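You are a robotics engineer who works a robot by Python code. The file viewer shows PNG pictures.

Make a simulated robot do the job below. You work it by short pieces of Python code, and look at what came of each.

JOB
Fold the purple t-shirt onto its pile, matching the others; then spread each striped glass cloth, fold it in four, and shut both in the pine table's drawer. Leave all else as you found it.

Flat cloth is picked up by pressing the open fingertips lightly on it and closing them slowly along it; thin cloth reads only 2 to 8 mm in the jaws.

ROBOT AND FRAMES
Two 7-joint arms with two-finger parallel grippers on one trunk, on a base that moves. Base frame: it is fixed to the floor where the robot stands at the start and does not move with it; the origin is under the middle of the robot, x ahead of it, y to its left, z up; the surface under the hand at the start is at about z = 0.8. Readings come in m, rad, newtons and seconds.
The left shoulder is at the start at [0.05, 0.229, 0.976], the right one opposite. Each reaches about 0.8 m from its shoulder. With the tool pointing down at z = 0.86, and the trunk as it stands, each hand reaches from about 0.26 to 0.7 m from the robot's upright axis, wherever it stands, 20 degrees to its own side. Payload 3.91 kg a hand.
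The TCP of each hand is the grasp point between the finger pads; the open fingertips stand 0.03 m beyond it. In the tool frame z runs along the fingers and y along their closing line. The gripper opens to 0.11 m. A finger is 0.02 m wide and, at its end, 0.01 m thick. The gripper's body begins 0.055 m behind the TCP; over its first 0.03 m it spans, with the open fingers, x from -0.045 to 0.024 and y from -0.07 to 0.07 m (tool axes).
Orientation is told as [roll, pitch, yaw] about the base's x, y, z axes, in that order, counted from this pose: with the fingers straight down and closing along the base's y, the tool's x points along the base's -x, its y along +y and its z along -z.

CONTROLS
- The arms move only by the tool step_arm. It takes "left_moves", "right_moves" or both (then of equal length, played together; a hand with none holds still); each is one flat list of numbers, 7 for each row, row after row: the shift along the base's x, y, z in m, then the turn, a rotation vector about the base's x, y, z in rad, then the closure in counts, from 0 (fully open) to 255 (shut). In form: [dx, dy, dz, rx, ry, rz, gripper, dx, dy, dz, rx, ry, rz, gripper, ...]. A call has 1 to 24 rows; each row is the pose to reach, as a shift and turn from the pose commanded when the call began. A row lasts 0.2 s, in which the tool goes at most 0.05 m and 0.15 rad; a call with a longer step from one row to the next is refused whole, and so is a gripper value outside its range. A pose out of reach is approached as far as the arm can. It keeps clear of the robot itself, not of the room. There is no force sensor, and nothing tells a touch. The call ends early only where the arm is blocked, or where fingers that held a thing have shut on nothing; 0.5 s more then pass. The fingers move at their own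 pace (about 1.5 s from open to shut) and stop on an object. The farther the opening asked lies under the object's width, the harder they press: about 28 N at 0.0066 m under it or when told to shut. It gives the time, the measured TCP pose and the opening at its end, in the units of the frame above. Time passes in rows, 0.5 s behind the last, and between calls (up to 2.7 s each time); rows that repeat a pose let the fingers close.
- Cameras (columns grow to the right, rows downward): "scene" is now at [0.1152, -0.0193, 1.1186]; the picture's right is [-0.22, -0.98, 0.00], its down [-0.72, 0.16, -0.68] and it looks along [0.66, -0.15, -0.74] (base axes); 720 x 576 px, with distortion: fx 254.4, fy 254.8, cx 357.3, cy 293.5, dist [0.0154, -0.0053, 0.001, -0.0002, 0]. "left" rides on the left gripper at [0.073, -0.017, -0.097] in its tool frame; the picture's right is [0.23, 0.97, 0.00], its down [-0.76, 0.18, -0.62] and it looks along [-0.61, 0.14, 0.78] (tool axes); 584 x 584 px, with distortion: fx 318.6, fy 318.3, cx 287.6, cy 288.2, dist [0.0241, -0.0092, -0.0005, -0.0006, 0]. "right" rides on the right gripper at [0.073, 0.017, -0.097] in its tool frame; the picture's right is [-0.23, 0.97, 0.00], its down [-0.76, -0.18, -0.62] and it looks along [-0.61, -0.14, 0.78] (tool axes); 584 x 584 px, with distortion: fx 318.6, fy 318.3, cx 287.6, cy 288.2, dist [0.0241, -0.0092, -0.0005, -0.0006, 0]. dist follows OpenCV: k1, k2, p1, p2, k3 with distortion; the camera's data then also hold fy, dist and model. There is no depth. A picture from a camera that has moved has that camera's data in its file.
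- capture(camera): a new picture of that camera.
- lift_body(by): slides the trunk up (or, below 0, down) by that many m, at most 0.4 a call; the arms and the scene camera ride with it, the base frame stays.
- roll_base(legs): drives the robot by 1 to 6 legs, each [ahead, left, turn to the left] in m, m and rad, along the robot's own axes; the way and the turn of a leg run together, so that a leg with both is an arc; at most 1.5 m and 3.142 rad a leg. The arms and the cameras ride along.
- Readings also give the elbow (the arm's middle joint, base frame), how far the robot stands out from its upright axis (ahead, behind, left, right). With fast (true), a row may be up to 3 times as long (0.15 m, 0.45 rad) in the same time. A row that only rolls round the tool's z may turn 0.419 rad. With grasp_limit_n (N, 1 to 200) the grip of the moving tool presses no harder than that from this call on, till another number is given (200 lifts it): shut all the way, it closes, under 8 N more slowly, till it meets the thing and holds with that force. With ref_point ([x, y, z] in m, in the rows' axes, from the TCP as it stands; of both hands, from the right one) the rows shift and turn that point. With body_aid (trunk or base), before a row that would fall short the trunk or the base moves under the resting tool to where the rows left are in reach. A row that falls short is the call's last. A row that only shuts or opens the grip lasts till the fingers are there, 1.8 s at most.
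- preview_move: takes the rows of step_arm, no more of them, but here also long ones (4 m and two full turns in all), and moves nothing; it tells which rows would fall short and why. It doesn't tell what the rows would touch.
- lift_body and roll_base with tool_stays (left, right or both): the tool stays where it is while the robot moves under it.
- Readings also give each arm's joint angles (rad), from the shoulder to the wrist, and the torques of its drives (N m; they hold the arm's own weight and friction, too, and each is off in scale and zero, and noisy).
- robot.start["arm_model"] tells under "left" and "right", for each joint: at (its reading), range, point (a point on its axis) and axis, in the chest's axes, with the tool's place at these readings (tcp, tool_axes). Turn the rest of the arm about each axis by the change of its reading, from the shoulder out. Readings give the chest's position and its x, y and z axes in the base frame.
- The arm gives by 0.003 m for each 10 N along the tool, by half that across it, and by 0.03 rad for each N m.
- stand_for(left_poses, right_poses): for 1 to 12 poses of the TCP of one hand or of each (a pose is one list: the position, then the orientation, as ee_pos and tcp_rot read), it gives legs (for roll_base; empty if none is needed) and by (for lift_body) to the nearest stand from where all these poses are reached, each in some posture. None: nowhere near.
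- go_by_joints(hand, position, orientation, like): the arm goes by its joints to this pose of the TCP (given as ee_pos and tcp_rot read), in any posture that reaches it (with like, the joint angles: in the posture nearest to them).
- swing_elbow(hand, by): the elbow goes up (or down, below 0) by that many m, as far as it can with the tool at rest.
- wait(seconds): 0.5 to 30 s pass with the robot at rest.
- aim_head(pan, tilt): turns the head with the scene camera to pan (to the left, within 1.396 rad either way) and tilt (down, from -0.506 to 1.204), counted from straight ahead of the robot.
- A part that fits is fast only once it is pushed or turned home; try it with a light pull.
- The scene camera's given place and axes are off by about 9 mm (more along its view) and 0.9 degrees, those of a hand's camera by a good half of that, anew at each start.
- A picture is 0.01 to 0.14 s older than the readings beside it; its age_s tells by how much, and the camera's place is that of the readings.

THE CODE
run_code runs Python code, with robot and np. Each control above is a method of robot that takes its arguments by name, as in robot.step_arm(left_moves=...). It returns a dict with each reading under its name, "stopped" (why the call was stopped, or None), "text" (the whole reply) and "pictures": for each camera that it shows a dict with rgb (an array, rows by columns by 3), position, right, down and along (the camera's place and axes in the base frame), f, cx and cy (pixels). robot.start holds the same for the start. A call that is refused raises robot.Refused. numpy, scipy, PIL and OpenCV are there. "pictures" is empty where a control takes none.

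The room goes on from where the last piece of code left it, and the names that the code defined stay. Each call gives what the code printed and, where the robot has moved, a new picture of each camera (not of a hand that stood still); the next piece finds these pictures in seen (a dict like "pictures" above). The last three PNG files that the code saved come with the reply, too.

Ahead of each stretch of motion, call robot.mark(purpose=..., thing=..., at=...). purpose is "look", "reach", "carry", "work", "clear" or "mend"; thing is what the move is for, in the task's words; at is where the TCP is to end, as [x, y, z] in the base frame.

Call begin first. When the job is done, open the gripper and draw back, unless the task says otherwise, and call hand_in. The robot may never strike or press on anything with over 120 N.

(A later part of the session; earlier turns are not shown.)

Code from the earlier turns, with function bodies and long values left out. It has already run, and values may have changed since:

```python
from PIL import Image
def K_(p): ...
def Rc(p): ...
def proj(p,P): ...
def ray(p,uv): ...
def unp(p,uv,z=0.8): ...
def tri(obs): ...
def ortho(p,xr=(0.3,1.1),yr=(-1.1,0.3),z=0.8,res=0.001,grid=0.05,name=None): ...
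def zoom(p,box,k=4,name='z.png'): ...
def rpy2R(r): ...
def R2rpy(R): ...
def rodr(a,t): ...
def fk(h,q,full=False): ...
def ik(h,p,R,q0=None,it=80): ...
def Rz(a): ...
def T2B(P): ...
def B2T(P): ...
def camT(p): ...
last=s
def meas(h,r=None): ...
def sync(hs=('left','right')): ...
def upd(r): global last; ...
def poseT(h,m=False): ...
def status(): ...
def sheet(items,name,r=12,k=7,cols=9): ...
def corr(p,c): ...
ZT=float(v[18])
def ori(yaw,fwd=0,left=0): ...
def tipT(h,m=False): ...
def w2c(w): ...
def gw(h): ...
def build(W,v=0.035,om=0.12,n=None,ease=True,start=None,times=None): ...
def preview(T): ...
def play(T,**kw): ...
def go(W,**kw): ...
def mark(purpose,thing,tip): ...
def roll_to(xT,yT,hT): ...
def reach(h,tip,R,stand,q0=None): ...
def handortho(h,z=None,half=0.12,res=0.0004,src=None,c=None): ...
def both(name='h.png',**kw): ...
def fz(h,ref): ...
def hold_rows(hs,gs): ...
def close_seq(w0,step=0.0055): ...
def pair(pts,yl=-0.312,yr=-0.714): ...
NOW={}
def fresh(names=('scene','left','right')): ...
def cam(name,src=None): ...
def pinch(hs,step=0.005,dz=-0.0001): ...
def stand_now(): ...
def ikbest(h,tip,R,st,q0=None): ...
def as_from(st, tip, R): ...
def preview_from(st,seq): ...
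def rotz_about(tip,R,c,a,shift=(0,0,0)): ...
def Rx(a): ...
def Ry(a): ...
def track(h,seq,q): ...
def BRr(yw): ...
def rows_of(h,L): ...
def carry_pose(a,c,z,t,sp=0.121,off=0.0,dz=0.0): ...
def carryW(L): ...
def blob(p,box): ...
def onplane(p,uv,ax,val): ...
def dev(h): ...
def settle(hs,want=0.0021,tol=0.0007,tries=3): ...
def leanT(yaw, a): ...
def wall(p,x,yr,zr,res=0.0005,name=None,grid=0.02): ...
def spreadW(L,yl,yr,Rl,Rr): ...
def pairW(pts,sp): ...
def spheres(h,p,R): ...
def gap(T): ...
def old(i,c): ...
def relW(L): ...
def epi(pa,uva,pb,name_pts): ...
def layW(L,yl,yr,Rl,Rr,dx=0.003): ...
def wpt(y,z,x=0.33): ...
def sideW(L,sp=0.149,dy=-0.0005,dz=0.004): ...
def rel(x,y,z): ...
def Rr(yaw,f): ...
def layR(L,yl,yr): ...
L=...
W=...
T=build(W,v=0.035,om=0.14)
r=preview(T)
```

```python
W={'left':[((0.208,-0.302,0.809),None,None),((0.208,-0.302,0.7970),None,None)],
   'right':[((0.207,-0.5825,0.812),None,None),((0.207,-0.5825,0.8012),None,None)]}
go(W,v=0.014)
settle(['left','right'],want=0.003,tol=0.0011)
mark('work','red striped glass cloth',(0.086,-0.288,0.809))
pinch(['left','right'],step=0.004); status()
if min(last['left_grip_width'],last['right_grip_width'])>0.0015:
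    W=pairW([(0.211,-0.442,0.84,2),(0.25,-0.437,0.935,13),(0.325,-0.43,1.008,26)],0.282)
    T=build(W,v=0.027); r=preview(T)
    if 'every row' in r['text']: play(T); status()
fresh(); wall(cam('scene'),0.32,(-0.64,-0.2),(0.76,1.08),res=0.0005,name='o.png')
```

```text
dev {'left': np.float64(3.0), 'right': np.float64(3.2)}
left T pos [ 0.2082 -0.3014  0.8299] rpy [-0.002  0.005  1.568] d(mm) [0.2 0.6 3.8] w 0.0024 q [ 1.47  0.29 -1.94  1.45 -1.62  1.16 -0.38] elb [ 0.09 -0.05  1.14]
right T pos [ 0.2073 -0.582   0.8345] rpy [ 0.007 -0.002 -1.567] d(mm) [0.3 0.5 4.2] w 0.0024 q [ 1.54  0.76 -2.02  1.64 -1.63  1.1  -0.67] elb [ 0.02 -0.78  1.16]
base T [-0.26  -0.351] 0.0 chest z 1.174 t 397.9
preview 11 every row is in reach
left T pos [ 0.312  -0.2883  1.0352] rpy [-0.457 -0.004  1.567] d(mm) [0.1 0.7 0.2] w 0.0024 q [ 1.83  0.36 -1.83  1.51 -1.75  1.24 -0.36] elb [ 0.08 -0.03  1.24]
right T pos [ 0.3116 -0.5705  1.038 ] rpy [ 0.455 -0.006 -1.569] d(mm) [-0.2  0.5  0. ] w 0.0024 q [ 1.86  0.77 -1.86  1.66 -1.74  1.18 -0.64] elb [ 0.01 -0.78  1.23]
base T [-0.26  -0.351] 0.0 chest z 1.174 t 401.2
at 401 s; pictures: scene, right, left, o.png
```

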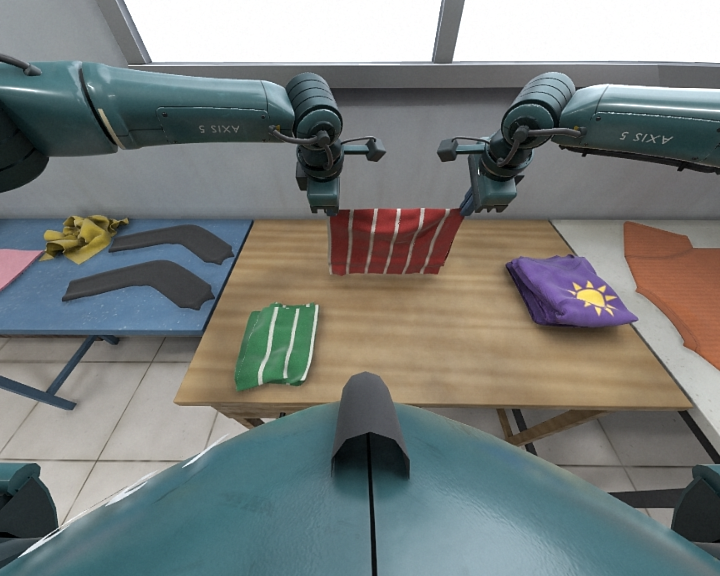

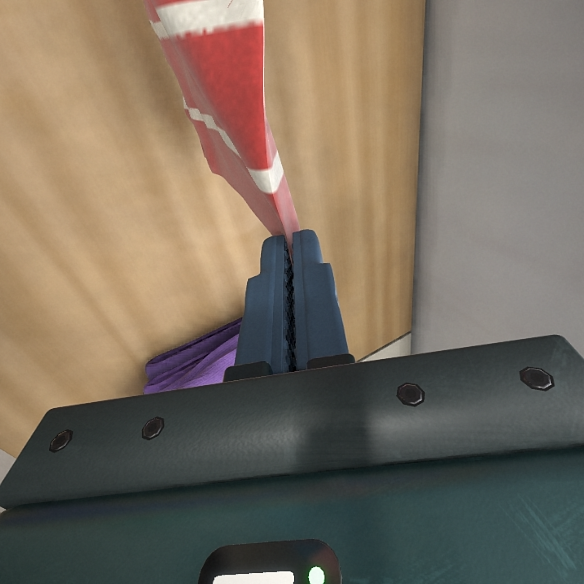

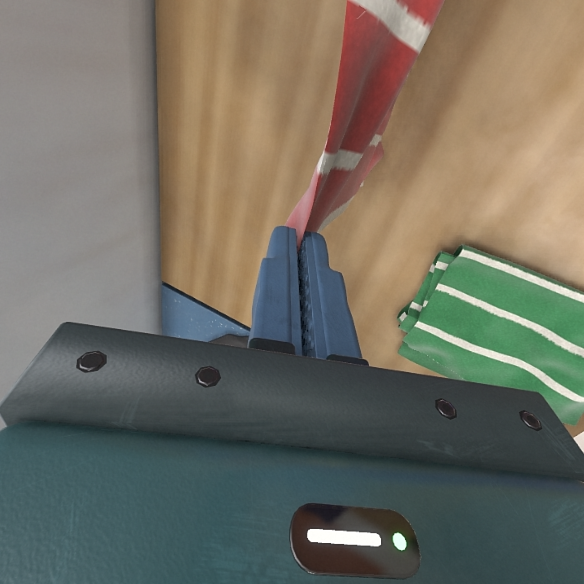

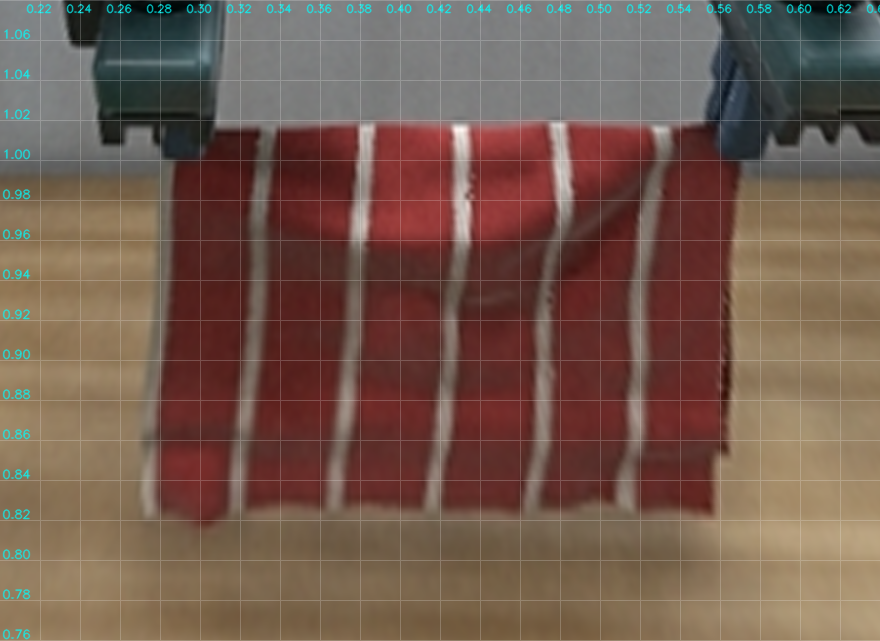

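```python
T=build(pairW([(0.315,-0.432,0.988,27),(0.265,-0.432,0.958,27),(0.19,-0.432,0.903,27),(0.12,-0.432,0.843,26),(0.086,-0.432,0.809,25)],0.284),v=0.021); r=preview(T)
if 'every row' in r['text']:
    play(T)
status(); fresh()
ortho(cam('scene'),xr=(-0.02,0.40),yr=(-0.65,-0.17),z=ZT+.002,res=.0005,name='o.png')
```

```text
preview 17 every row is in reach
left T pos [ 0.0725 -0.2894  0.836 ] rpy [-0.436 -0.002  1.571] d(mm) [-0.9  0.6 -0.2] w 0.0024 q [ 1.49  0.34 -2.14  2.2  -2.42  1.36  0.54] elb [ 0.08 -0.03  1.14]
right T pos [ 0.0729 -0.574   0.839 ] rpy [ 0.434  0.    -1.571] d(mm) [-0.5  0.  -0.2] w 0.0024 q [ 1.45  1.06 -2.17  2.39 -2.64  1.16  0.09] elb [-0.05 -0.84  1.14]
base T [-0.26  -0.351] 0.0 chest z 1.1722 t 406.5
at 406 s; pictures: scene, right, left, o.png
```

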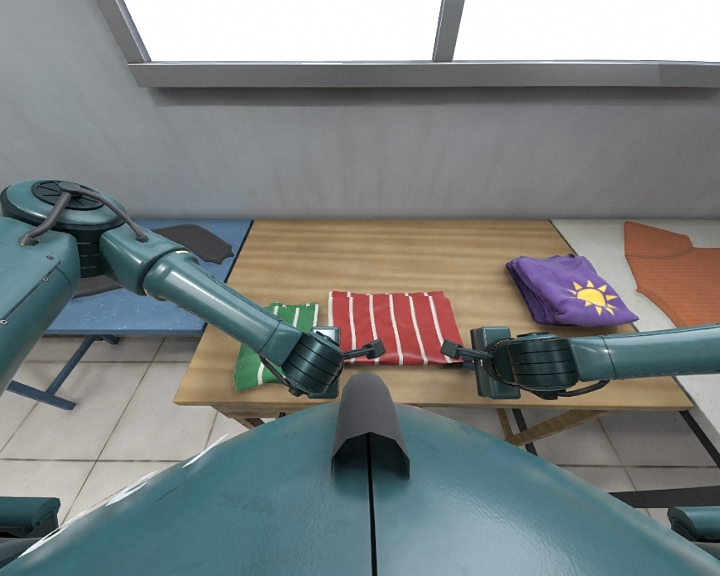

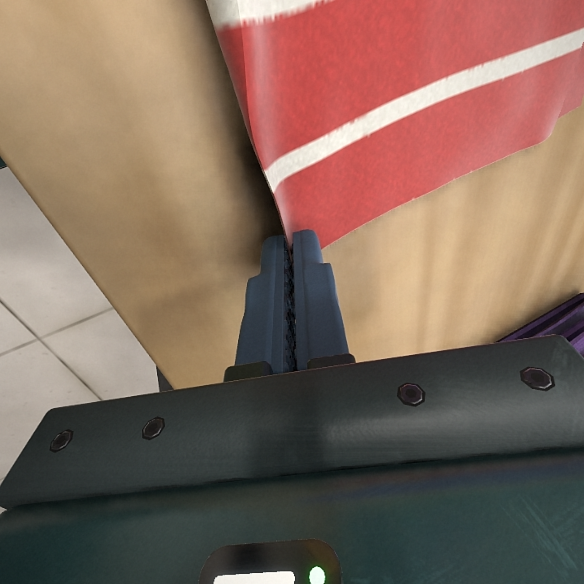

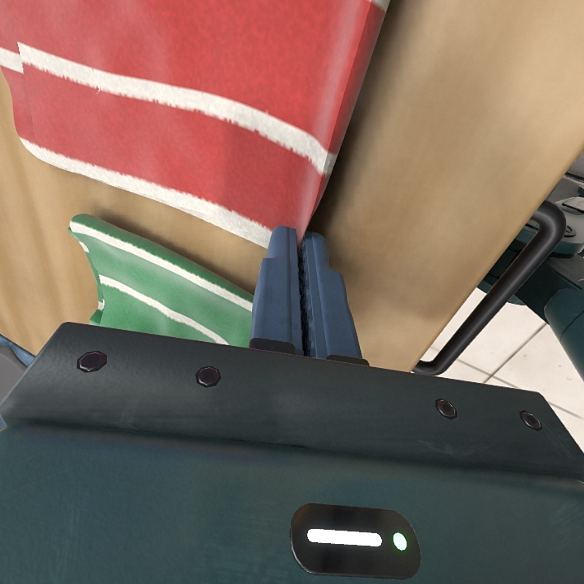

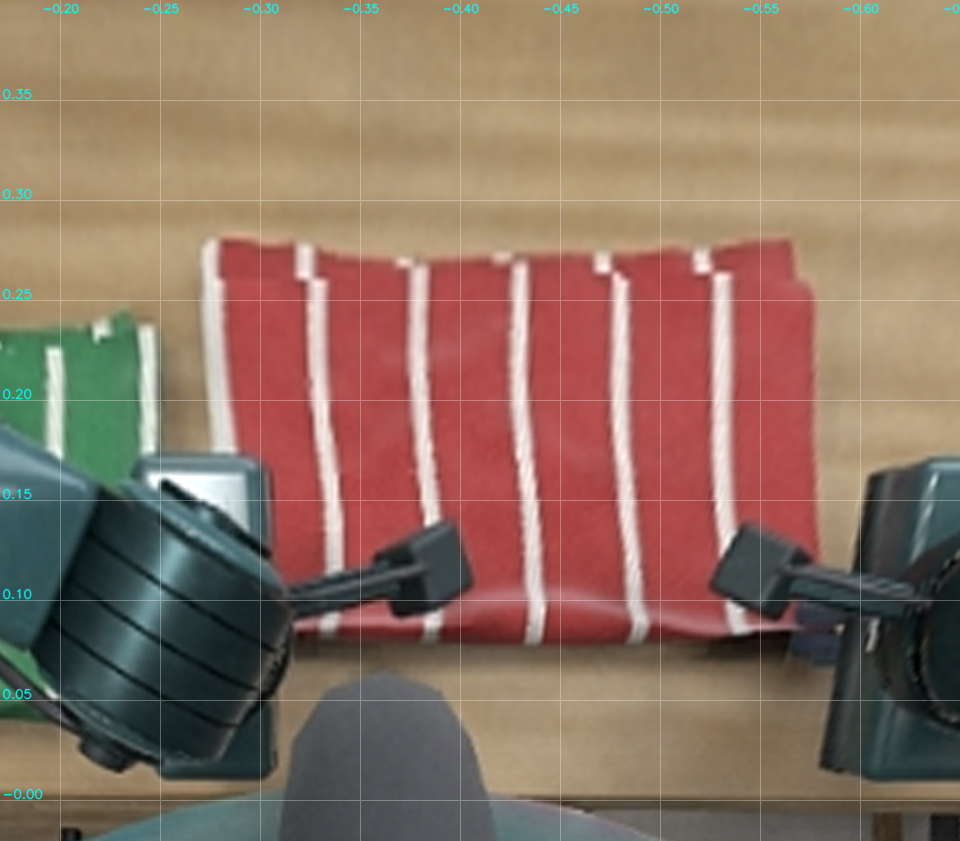

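```python
W={'left':[((0.084,-0.29,0.812),None,0.022),((0.072,-0.29,0.836),ori(90,21),0.03),((0.14,-0.30,0.885),ori(115,10),0.045),((0.24,-0.38,0.875),ori(168,2),0.06),((0.249,-0.421,0.832),ori(182),0.06)],
   'right':[((0.084,-0.574,0.815),None,0.022),((0.072,-0.574,0.839),ori(-90,21),0.03),((0.08,-0.563,0.885),ori(-65,10),0.045),((0.09,-0.485,0.875),ori(-12,2),0.06),((0.097,-0.435,0.835),ori(2),0.06)]}
T=build(W,v=0.035,om=0.14,times=[3,1.5,0,0,0]); r=preview(T); print(gap(T).min())
if 'every row' in r['text']:
    mark('reach','red striped glass cloth',(0.249,-0.421,0.80))
    play(T); status(); fresh(); both(z=ZT+.003,half=0.09,res=0.0003)
    ortho(cam('scene'),xr=(-0.02,0.40),yr=(-0.65,-0.17),z=ZT+.003,res=.0005,name='o.png')
```

```text
preview 18 every row is in reach
0.045
left T pos [ 0.2483 -0.4205  0.8623] rpy [-3.000e-03  0.000e+00 -3.108e+00] d(mm) [-0.7  0.5  0.3] w 0.06 q [ 1.39 -0.11 -1.73  0.93 -1.63  1.36  1.1 ] elb [ 0.09 -0.17  1.12]
right T pos [ 0.0967 -0.4347  0.865 ] rpy [0.004 0.    0.039] d(mm) [-0.3  0.3  0. ] w 0.0592 q [ 1.63  0.48 -2.05  2.01 -1.72  1.13 -1.63] elb [ 0.07 -0.71  1.18]
base T [-0.26  -0.351] 0.0 chest z 1.1746 t 410.8
at 411 s; pictures: scene, right, left, h.png, o.png
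```

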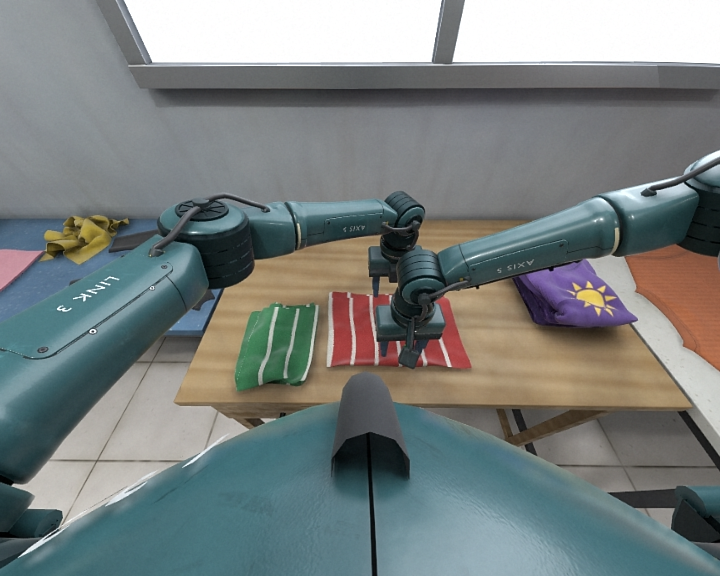

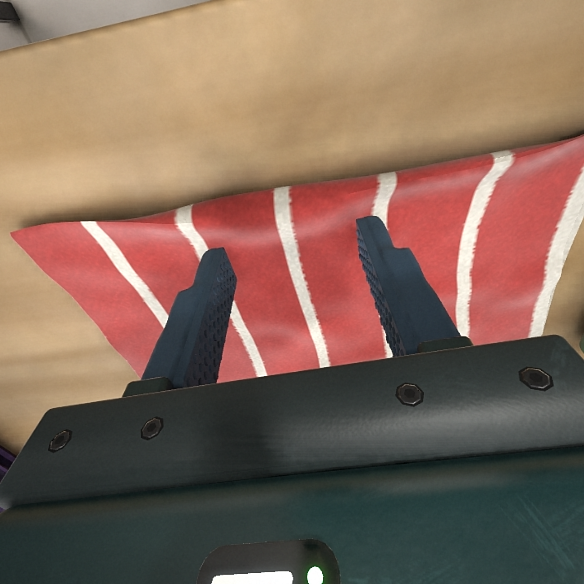

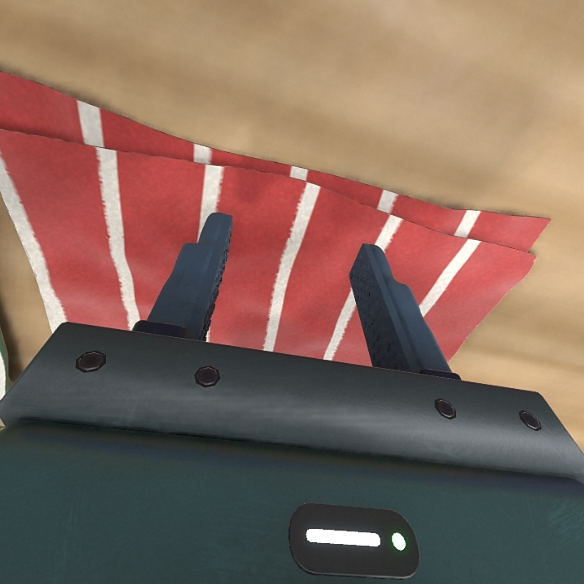

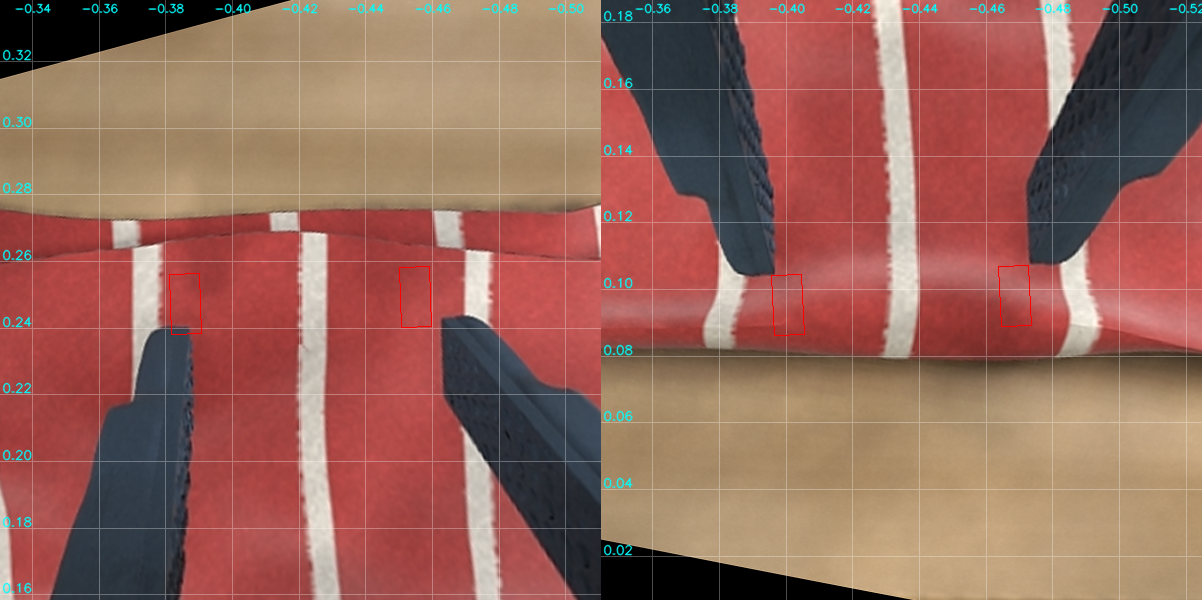

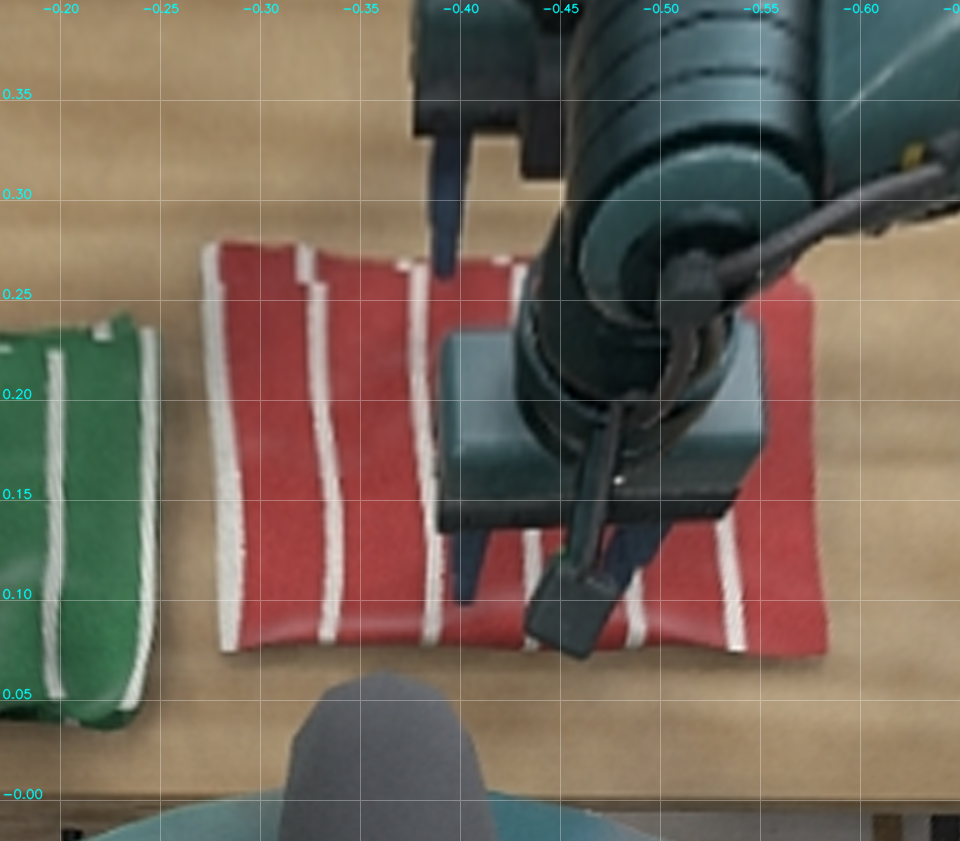

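```python
W={'left':[((0.251,-0.4165,0.811),None,None),((0.251,-0.4165,0.7976),None,None)],
   'right':[((0.099,-0.4305,0.814),None,None),((0.099,-0.4305,0.8018),None,None)]}
go(W,v=0.014)
settle(['left','right'],want=0.003,tol=0.0011)
mark('work','red striped glass cloth',(0.21,-0.415,0.812))
pinch(['left','right'],step=0.0045); status(); fresh()
a=NOW['left']['rgb'][130:310,180:420]; b=NOW['right']['rgb'][130:310,180:420]
Image.fromarray(np.hstack([a,b])).resize((1440,540),Image.LANCZOS).save('z.png')
if min(last['left_grip_width'],last['right_grip_width'])>0.0035:
    W={'left':[((0.251,-0.4165,0.845),None,None)],'right':[((0.0995,-0.4305,0.849),None,None)]}
    go(W,v=0.012); status(); fresh()
    a=NOW['left']['rgb'][130:310,180:420]; b=NOW['right']['rgb'][130:310,180:420]
    Image.fromarray(np.hstack([a,b])).resize((1440,540),Image.LANCZOS).save('z2.png')
```

```text
dev {'left': np.float64(2.7), 'right': np.float64(2.9)}
left T pos [ 0.2507 -0.4162  0.8304] rpy [ 0.     0.009 -3.111] d(mm) [-0.3  0.3  3.9] w 0.008 q [ 1.34 -0.12 -1.75  0.87 -1.66  1.3   1.06] elb [ 0.08 -0.18  1.1 ]
right T pos [ 0.0997 -0.4301  0.8347] rpy [-0.001 -0.004  0.034] d(mm) [0.7 0.4 4. ] w 0.0064 q [ 1.57  0.44 -2.08  1.94 -1.78  1.1  -1.62] elb [ 0.08 -0.7   1.16]
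base T [-0.26  -0.351] 0.0 chest z 1.1749 t 421.5
left T pos [ 0.2503 -0.4158  0.8754] rpy [ 0.000e+00  3.000e-03 -3.108e+00] d(mm) [-0.7  0.7  0.4] w 0.0076 q [ 1.42 -0.09 -1.72  0.97 -1.62  1.37  1.1 ] elb [ 0.09 -0.17  1.13]
right T pos [ 0.0996 -0.4298  0.8793] rpy [-0.002 -0.002  0.035] d(mm) [0.1 0.7 0.3] w 0.0032 q [ 1.66  0.46 -2.03  2.01 -1.68  1.16 -1.63] elb [ 0.07 -0.7   1.19]
base T [-0.26  -0.351] 0.0 chest z 1.1745 t 423.1
at 423 s; pictures: scene, right, left, z.png, z2.png
```

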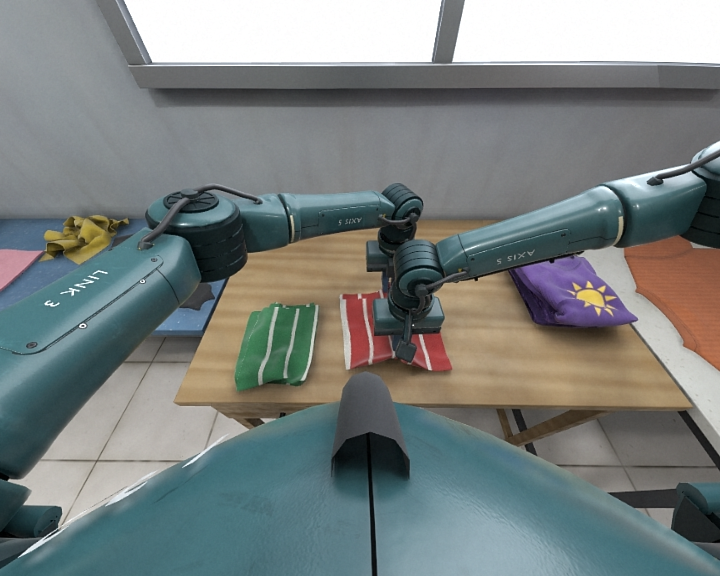

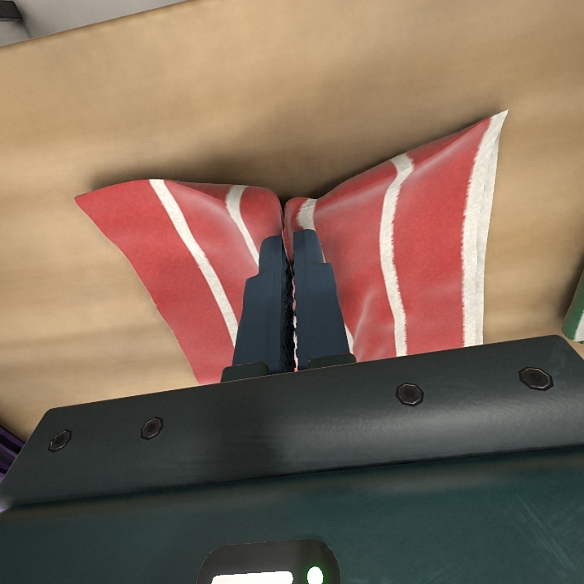

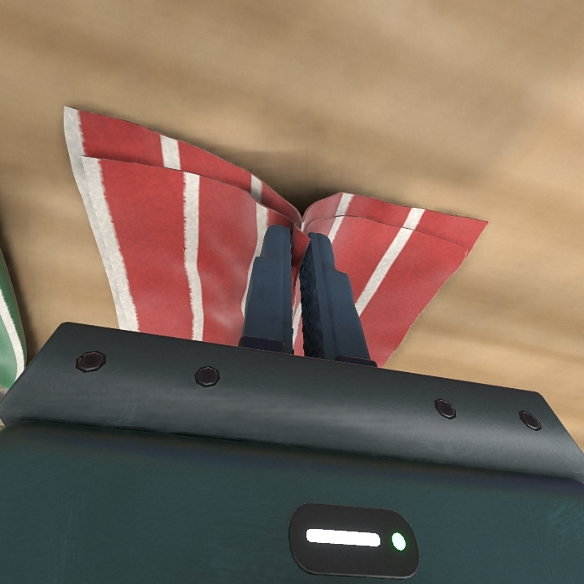

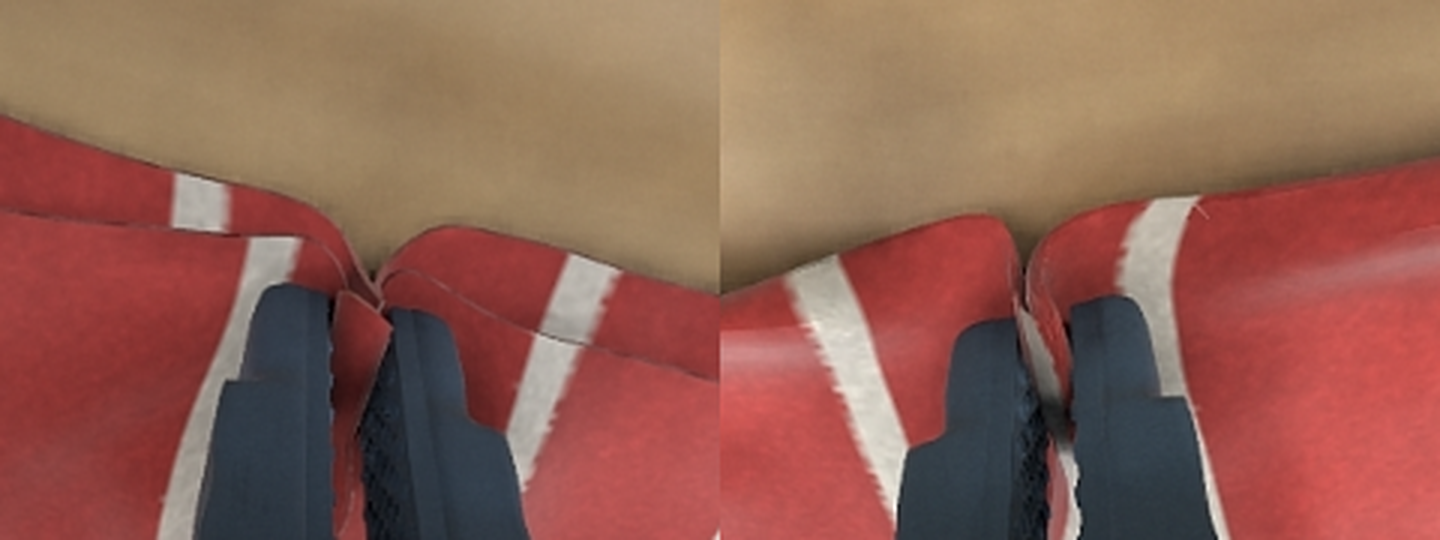

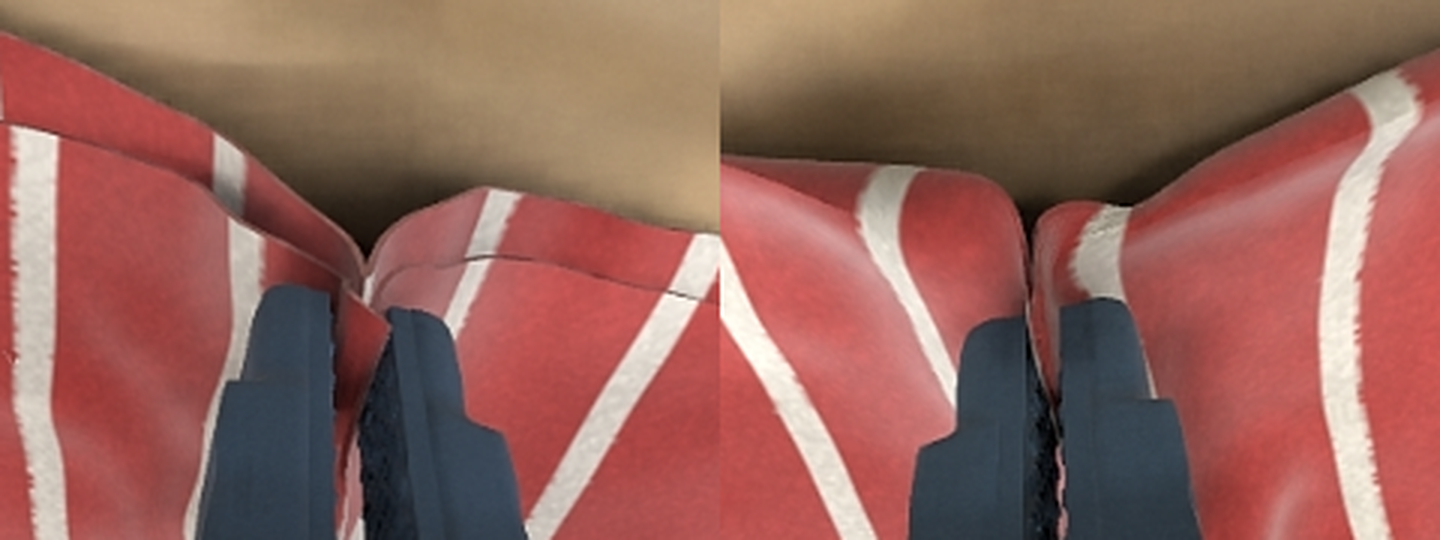

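```python
def sideW2(L,sp=0.151,dz=0.004):
    return {'left':[((x+sp/2,y,z),ori(180,0,t),None) for x,y,z,t,dy in L],'right':[((x-sp/2,y+dy,z+dz),ori(0,0,t),None) for x,y,z,t,dy in L]}
F2=[(0.172,-0.414,0.91,2,-0.011),(0.162,-0.39,0.965,10,-0.007),(0.145,-0.33,0.972,20,-0.004),(0.136,-0.295,0.962,26,-0.004)]
F3=[(0.136,-0.298,0.945,28,-0.004),(0.136,-0.34,0.912,30,-0.004),(0.136,-0.405,0.86,31,-0.004),(0.136,-0.462,0.813,32,-0.004)]
Ta=build(sideW2(F2),v=0.025); Tall=build(sideW2(F2+F3),v=0.022); r=preview(Tall); print(gap(Tall).min())
if 'every row' in r['text']:
    play(Ta); status(); fresh()
    zoom(NOW['right'],(120,100,480,390),3,'z.png'); zoom(NOW['left'],(120,100,480,390),3,'z2.png')
```

```text
preview 23 left hand would fall short: row 19, 20, 21, 22, 23 (row 19: joint 2 at its end (1 is at the shoulder); short by 0.01 m and 0.0 rad; no clear posture reaches the last pose from here; it does with the base 0.0 m ahead and -0.1 to the left and the trunk moved by -0.15; with body_aid the robot looks for a place from which the rows are in reach)
0.047
at 423 s; pictures: scene
```

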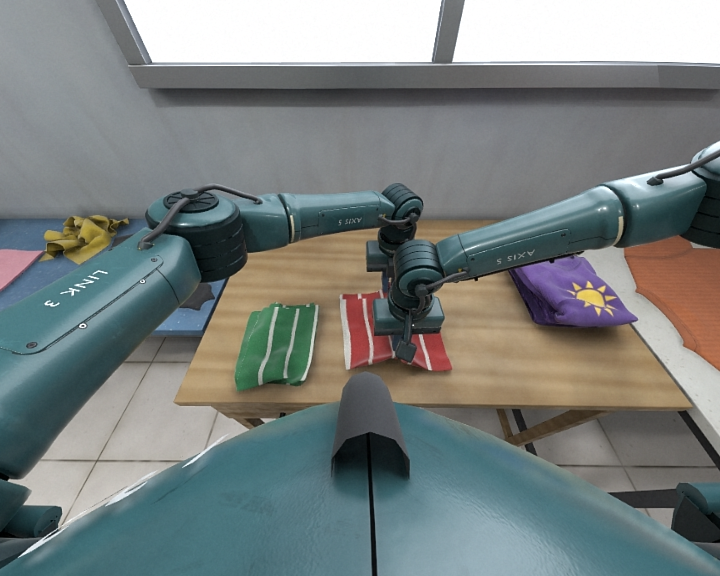

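```python
F2=[(0.172,-0.42,0.91,-3,-0.011),(0.158,-0.445,0.965,-12,-0.007),(0.138,-0.478,0.965,-23,-0.004)]
F3=[(0.136,-0.475,0.945,-26,-0.004),(0.136,-0.432,0.912,-27,-0.004),(0.136,-0.367,0.86,-27,-0.004),(0.136,-0.308,0.813,-27,-0.004)]
Ta=build(sideW2(F2),v=0.025); Tall=build(sideW2(F2+F3),v=0.022); r=preview(Tall); print(gap(Tall).min())
if 'every row' in r['text']:
    mark('work','red striped glass cloth',(0.21,-0.308,0.813))
    play(Ta); status(); fresh()
    zoom(NOW['right'],(120,100,480,390),3,'z.png'); zoom(NOW['left'],(120,100,480,390),3,'z2.png')
```

```text
preview 20 every row is in reach
0.047
left T pos [ 0.2129 -0.4652  0.9929] rpy [ 4.01e-01 -2.00e-03 -3.14e+00] d(mm) [-0.6  1.   0.3] w 0.004 q [ 1.5   0.09 -1.5   1.34 -1.52  1.24  1.23] elb [ 0.1  -0.11  1.15]
right T pos [ 0.0621 -0.4699  0.9969] rpy [-0.401 -0.001  0.002] d(mm) [-0.4  0.4  0.3] w 0.0032 q [ 1.97  0.38 -1.96  2.13 -1.34  1.59 -1.51] elb [ 0.06 -0.68  1.28]
base T [-0.26  -0.351] 0.0 chest z 1.1738 t 425.5
at 426 s; pictures: scene, right, left, z.png, z2.png
```

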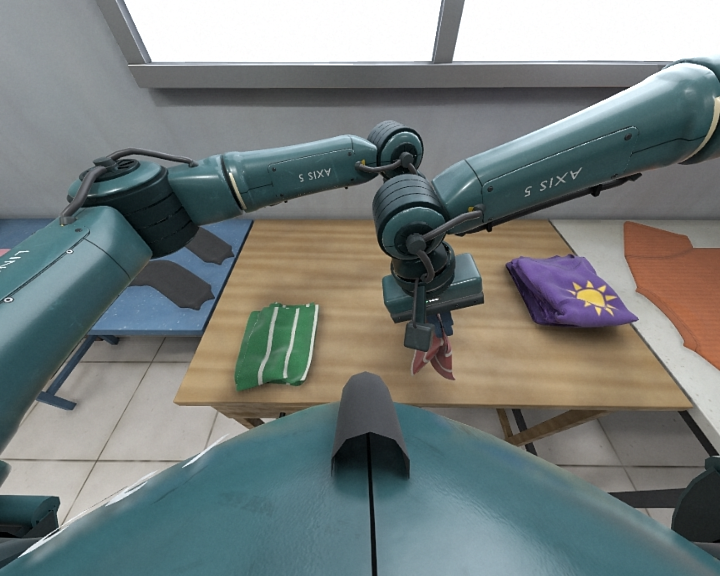

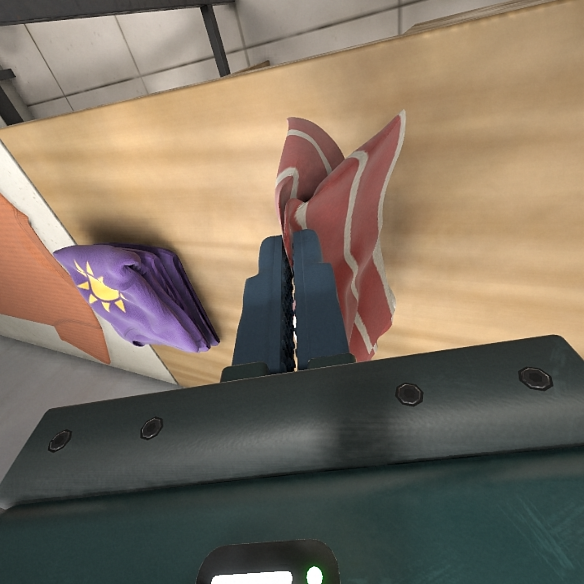

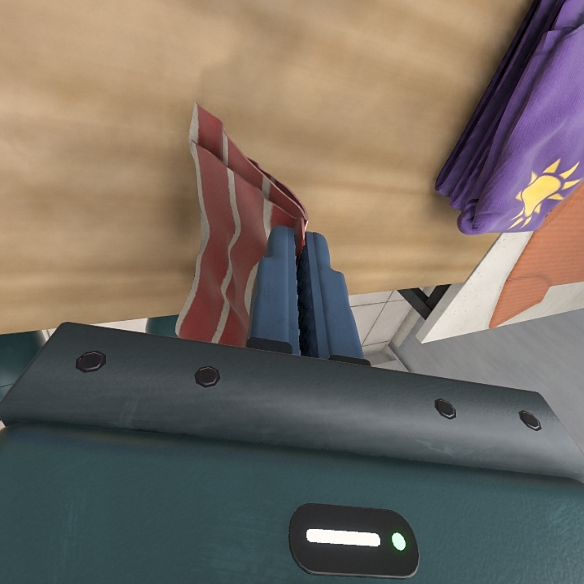

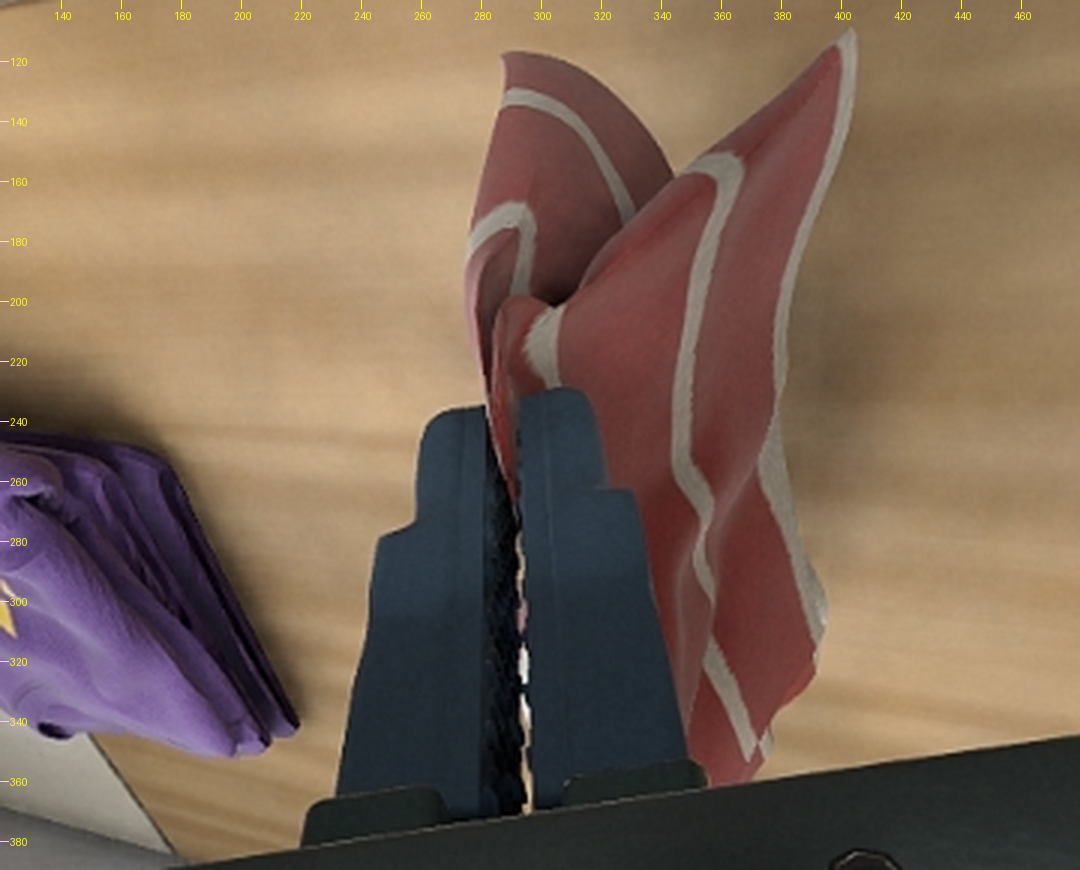

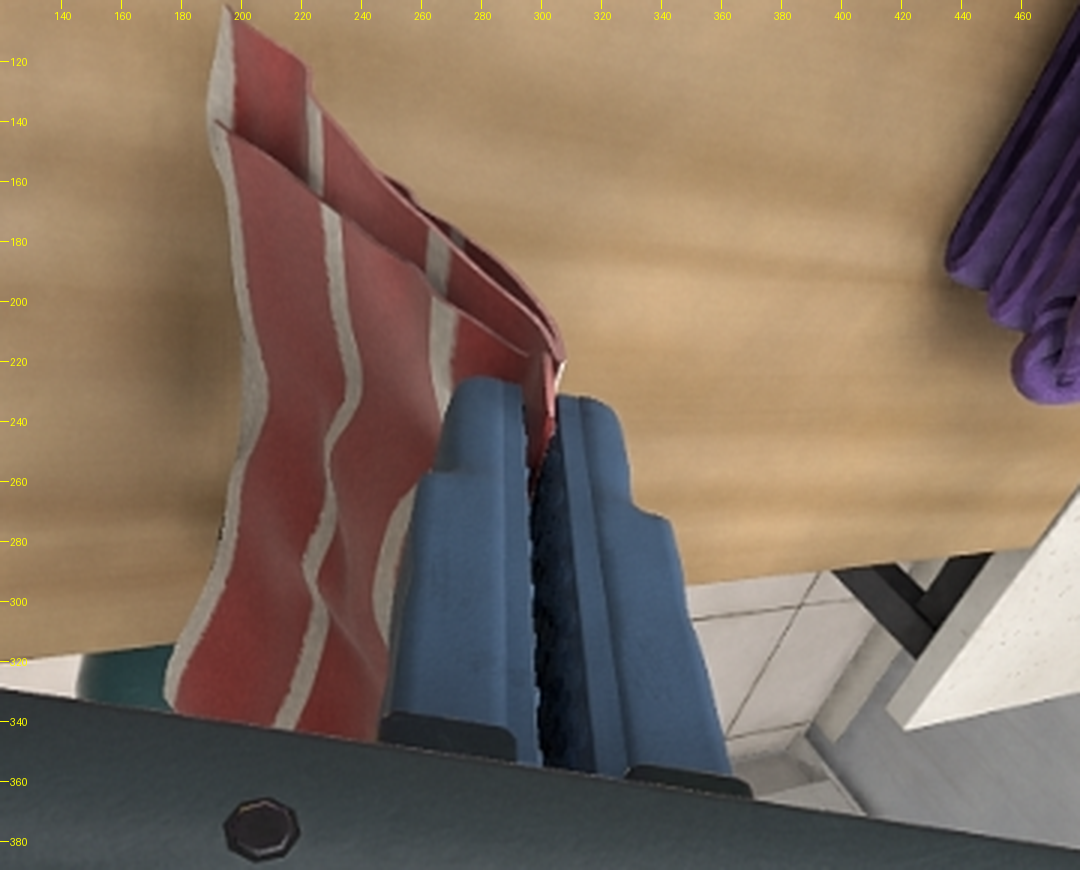

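```python
F3=[(0.136,-0.512,0.952,-27,-0.004),(0.136,-0.49,0.932,-27,-0.004),(0.136,-0.44,0.906,-27,-0.004),(0.136,-0.37,0.86,-27,-0.004),(0.136,-0.308,0.813,-27,-0.004)]
T=build(sideW2(F3),v=0.02); r=preview(T); print(gap(T).min())
if 'every row' in r['text']:
    play(T); status(); fresh(); both(z=ZT+.005,half=0.16,res=0.0005)
```

```text
preview 16 every row is in reach
0.047
left T pos [ 0.2111 -0.2934  0.8396] rpy [ 4.690e-01 -3.000e-03 -3.141e+00] d(mm) [-0.4  0.9 -0.1] w 0.004 q [ 1.2   0.58 -1.58  1.56 -1.58  0.98  0.9 ] elb [0.04 0.03 1.08]
right T pos [ 0.0603 -0.2976  0.8437] rpy [-0.473  0.    -0.001] d(mm) [-0.2  0.8 -0. ] w 0.0032 q [ 1.5  -0.27 -2.04  1.44 -1.51  1.58 -1.44] elb [ 0.08 -0.48  1.15]
base T [-0.26  -0.351] 0.0 chest z 1.175 t 430.6
at 431 s; pictures: scene, right, left, h.png
```

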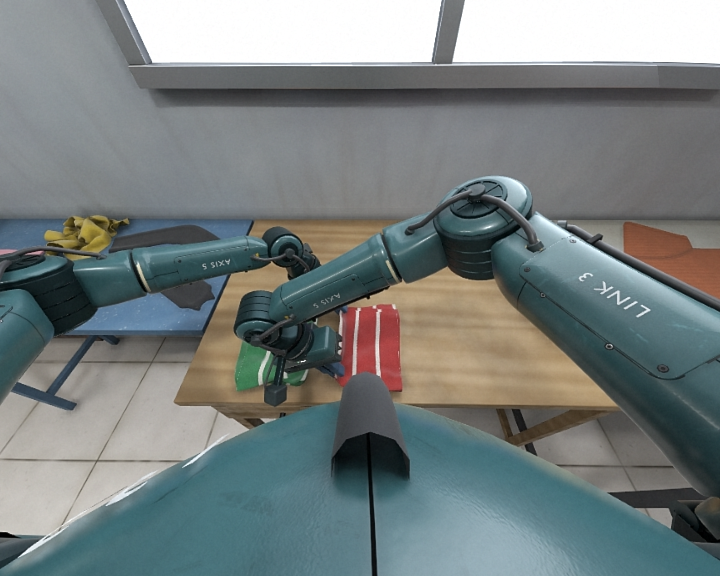

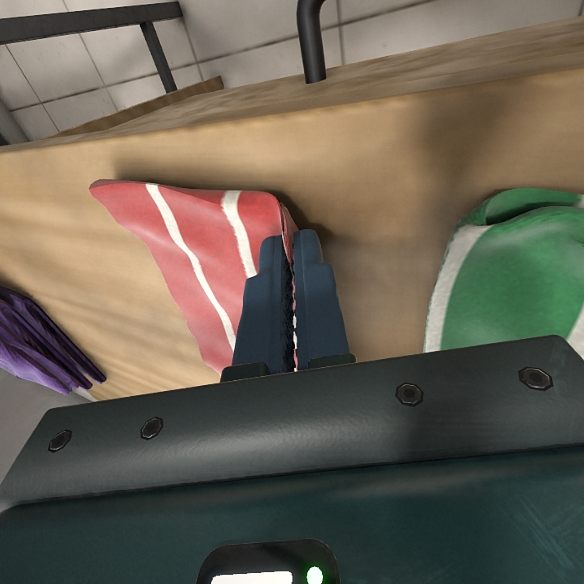

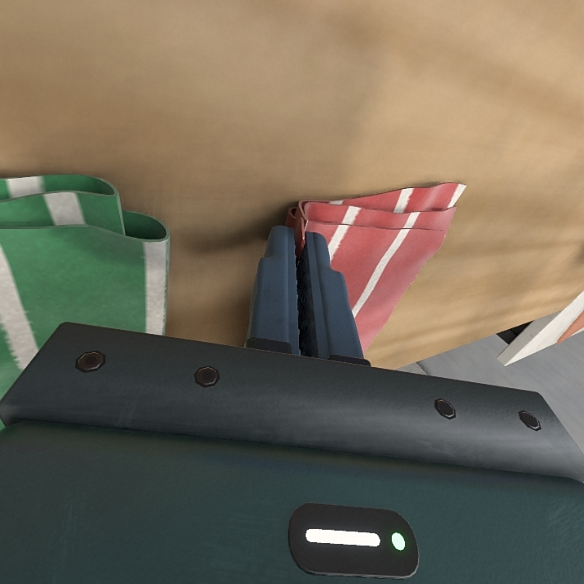

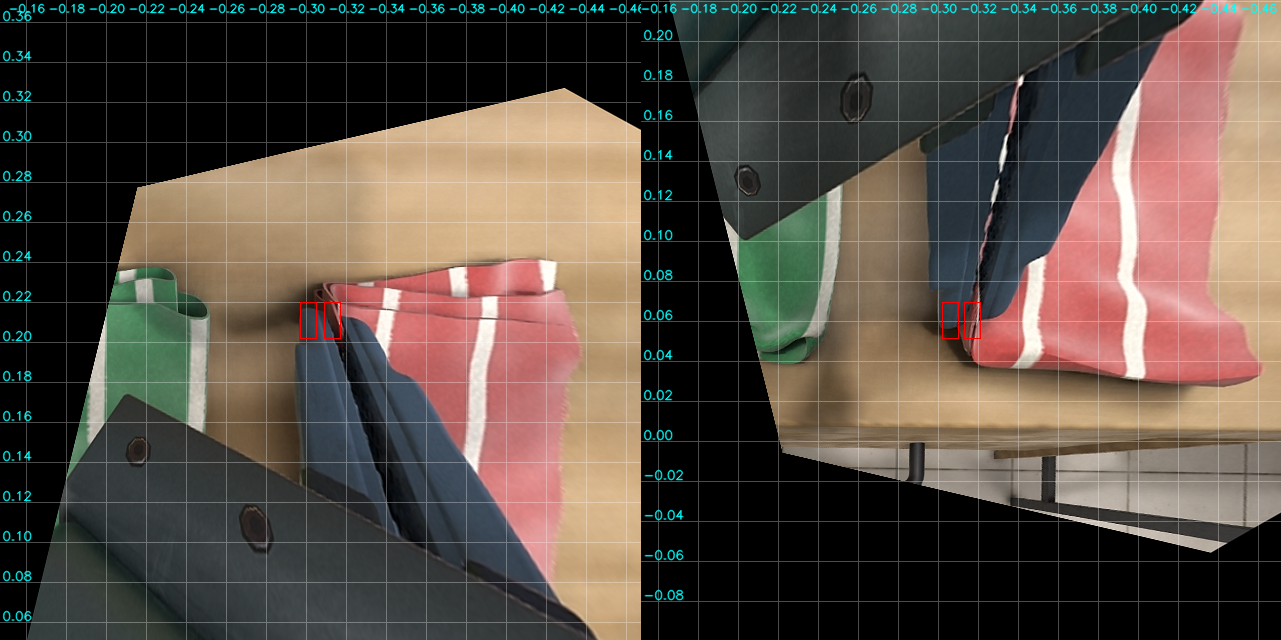

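```python
for st in [(-0.72,-0.27,0,1.174),(-0.68,-0.27,0,1.174),(-0.64,-0.25,0,1.174),(-0.60,-0.2,0,1.174),(-0.56,-0.2,0,1.174)]:
    for tl in (45,35):
        print(st,tl,end=' ')
        preview_from(st,{'right':[((x,-0.27,0.717),ori(-90,tl)) for x in (-0.024,-0.1,-0.17,-0.24,-0.30)],'left':[((st[0]+0.45,st[1]+0.33,0.92),ori(90))]*5})
for st in [(-0.53,-0.27,0,1.174),(-0.55,-0.27,0,1.174)]:
    print(st,end=' ')
    preview_from(st,{'right':[((x,-0.345,z),ori(-90,0)) for x,z in ((0.05,0.8),(-0.05,0.81),(-0.15,0.77),(-0.21,0.70))],'left':[((st[0]+0.45,st[1]+0.33,0.92),ori(90))]*4})
    preview_from(st,{'left':[((x,-0.17,z),ori(90,0)) for x,z in ((0.05,0.8),(-0.05,0.81),(-0.15,0.77),(-0.21,0.70))],'right':[((st[0]+0.45,st[1]-0.2,0.92),ori(-90))]*4})
```

```text
(-0.72, -0.27, 0, 1.174) 45 preview 5 right hand would fall short: row 1 (row 1: the arm is stretched; short by 0.01 m and 0.052 rad; another posture of the arm reaches the last pose; with body_aid the robot looks for a place from which the rows are in reach)
(-0.72, -0.27, 0, 1.174) 35 preview 5 right hand would fall short: row 1 (row 1: joint 2, 4 at its end (1 is at the shoulder); short by 0.03 m and 0.14 rad; another posture of the arm reaches the last pose; with body_aid the robot looks for a place from which the rows are in reach)
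(-0.68, -0.27, 0, 1.174) 45 preview 5 every row is in reach
(-0.68, -0.27, 0, 1.174) 35 preview 5 every row is in reach
(-0.64, -0.25, 0, 1.174) 45 preview 5 every row is in reach
(-0.64, -0.25, 0, 1.174) 35 preview 5 every row is in reach
(-0.6, -0.2, 0, 1.174) 45 preview 5 right hand would fall short: row 5 (row 5: joint 3, 5 at its end (1 is at the shoulder); short by 0.05 m and 0.017 rad; the last pose is in reach with the trunk moved by -0.05 m; with body_aid the robot looks for a place from which the rows are in reach)
(-0.6, -0.2, 0, 1.174) 35 preview 5 every row is in reach
(-0.56, -0.2, 0, 1.174) 45 preview 5 right hand would fall short: row 4, 5 (row 4: joint 3, 5 at its end (1 is at the shoulder); short by 0.035 m and 0.017 rad; no clear posture reaches the last pose from here; it does with the base -0.071 m ahead and 0.071 to the left; it does with the tool turned by [0.105, 0.244, 0.0] rad about the base axes; with body_aid the robot looks for a place from which the rows are in reach)
(-0.56, -0.2, 0, 1.174) 35 preview 5 right hand would fall short: row 5 (row 5: the arm would meet the robot's body; short by 0.009 m and 0.0 rad; no clear posture reaches the last pose from here; it does with the base -0.071 m ahead and 0.071 to the left; it does with the tool turned by [0.105, 0.244, 0.0] rad about the base axes; with body_aid the robot looks for a place from which the rows are in reach)
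(-0.53, -0.27, 0, 1.174) preview 4 every row is in reach
preview 4 every row is in reach
(-0.55, -0.27, 0, 1.174) preview 4 every row is in reach
preview 4 every row is in reach
at 431 s; pictures: scene
```

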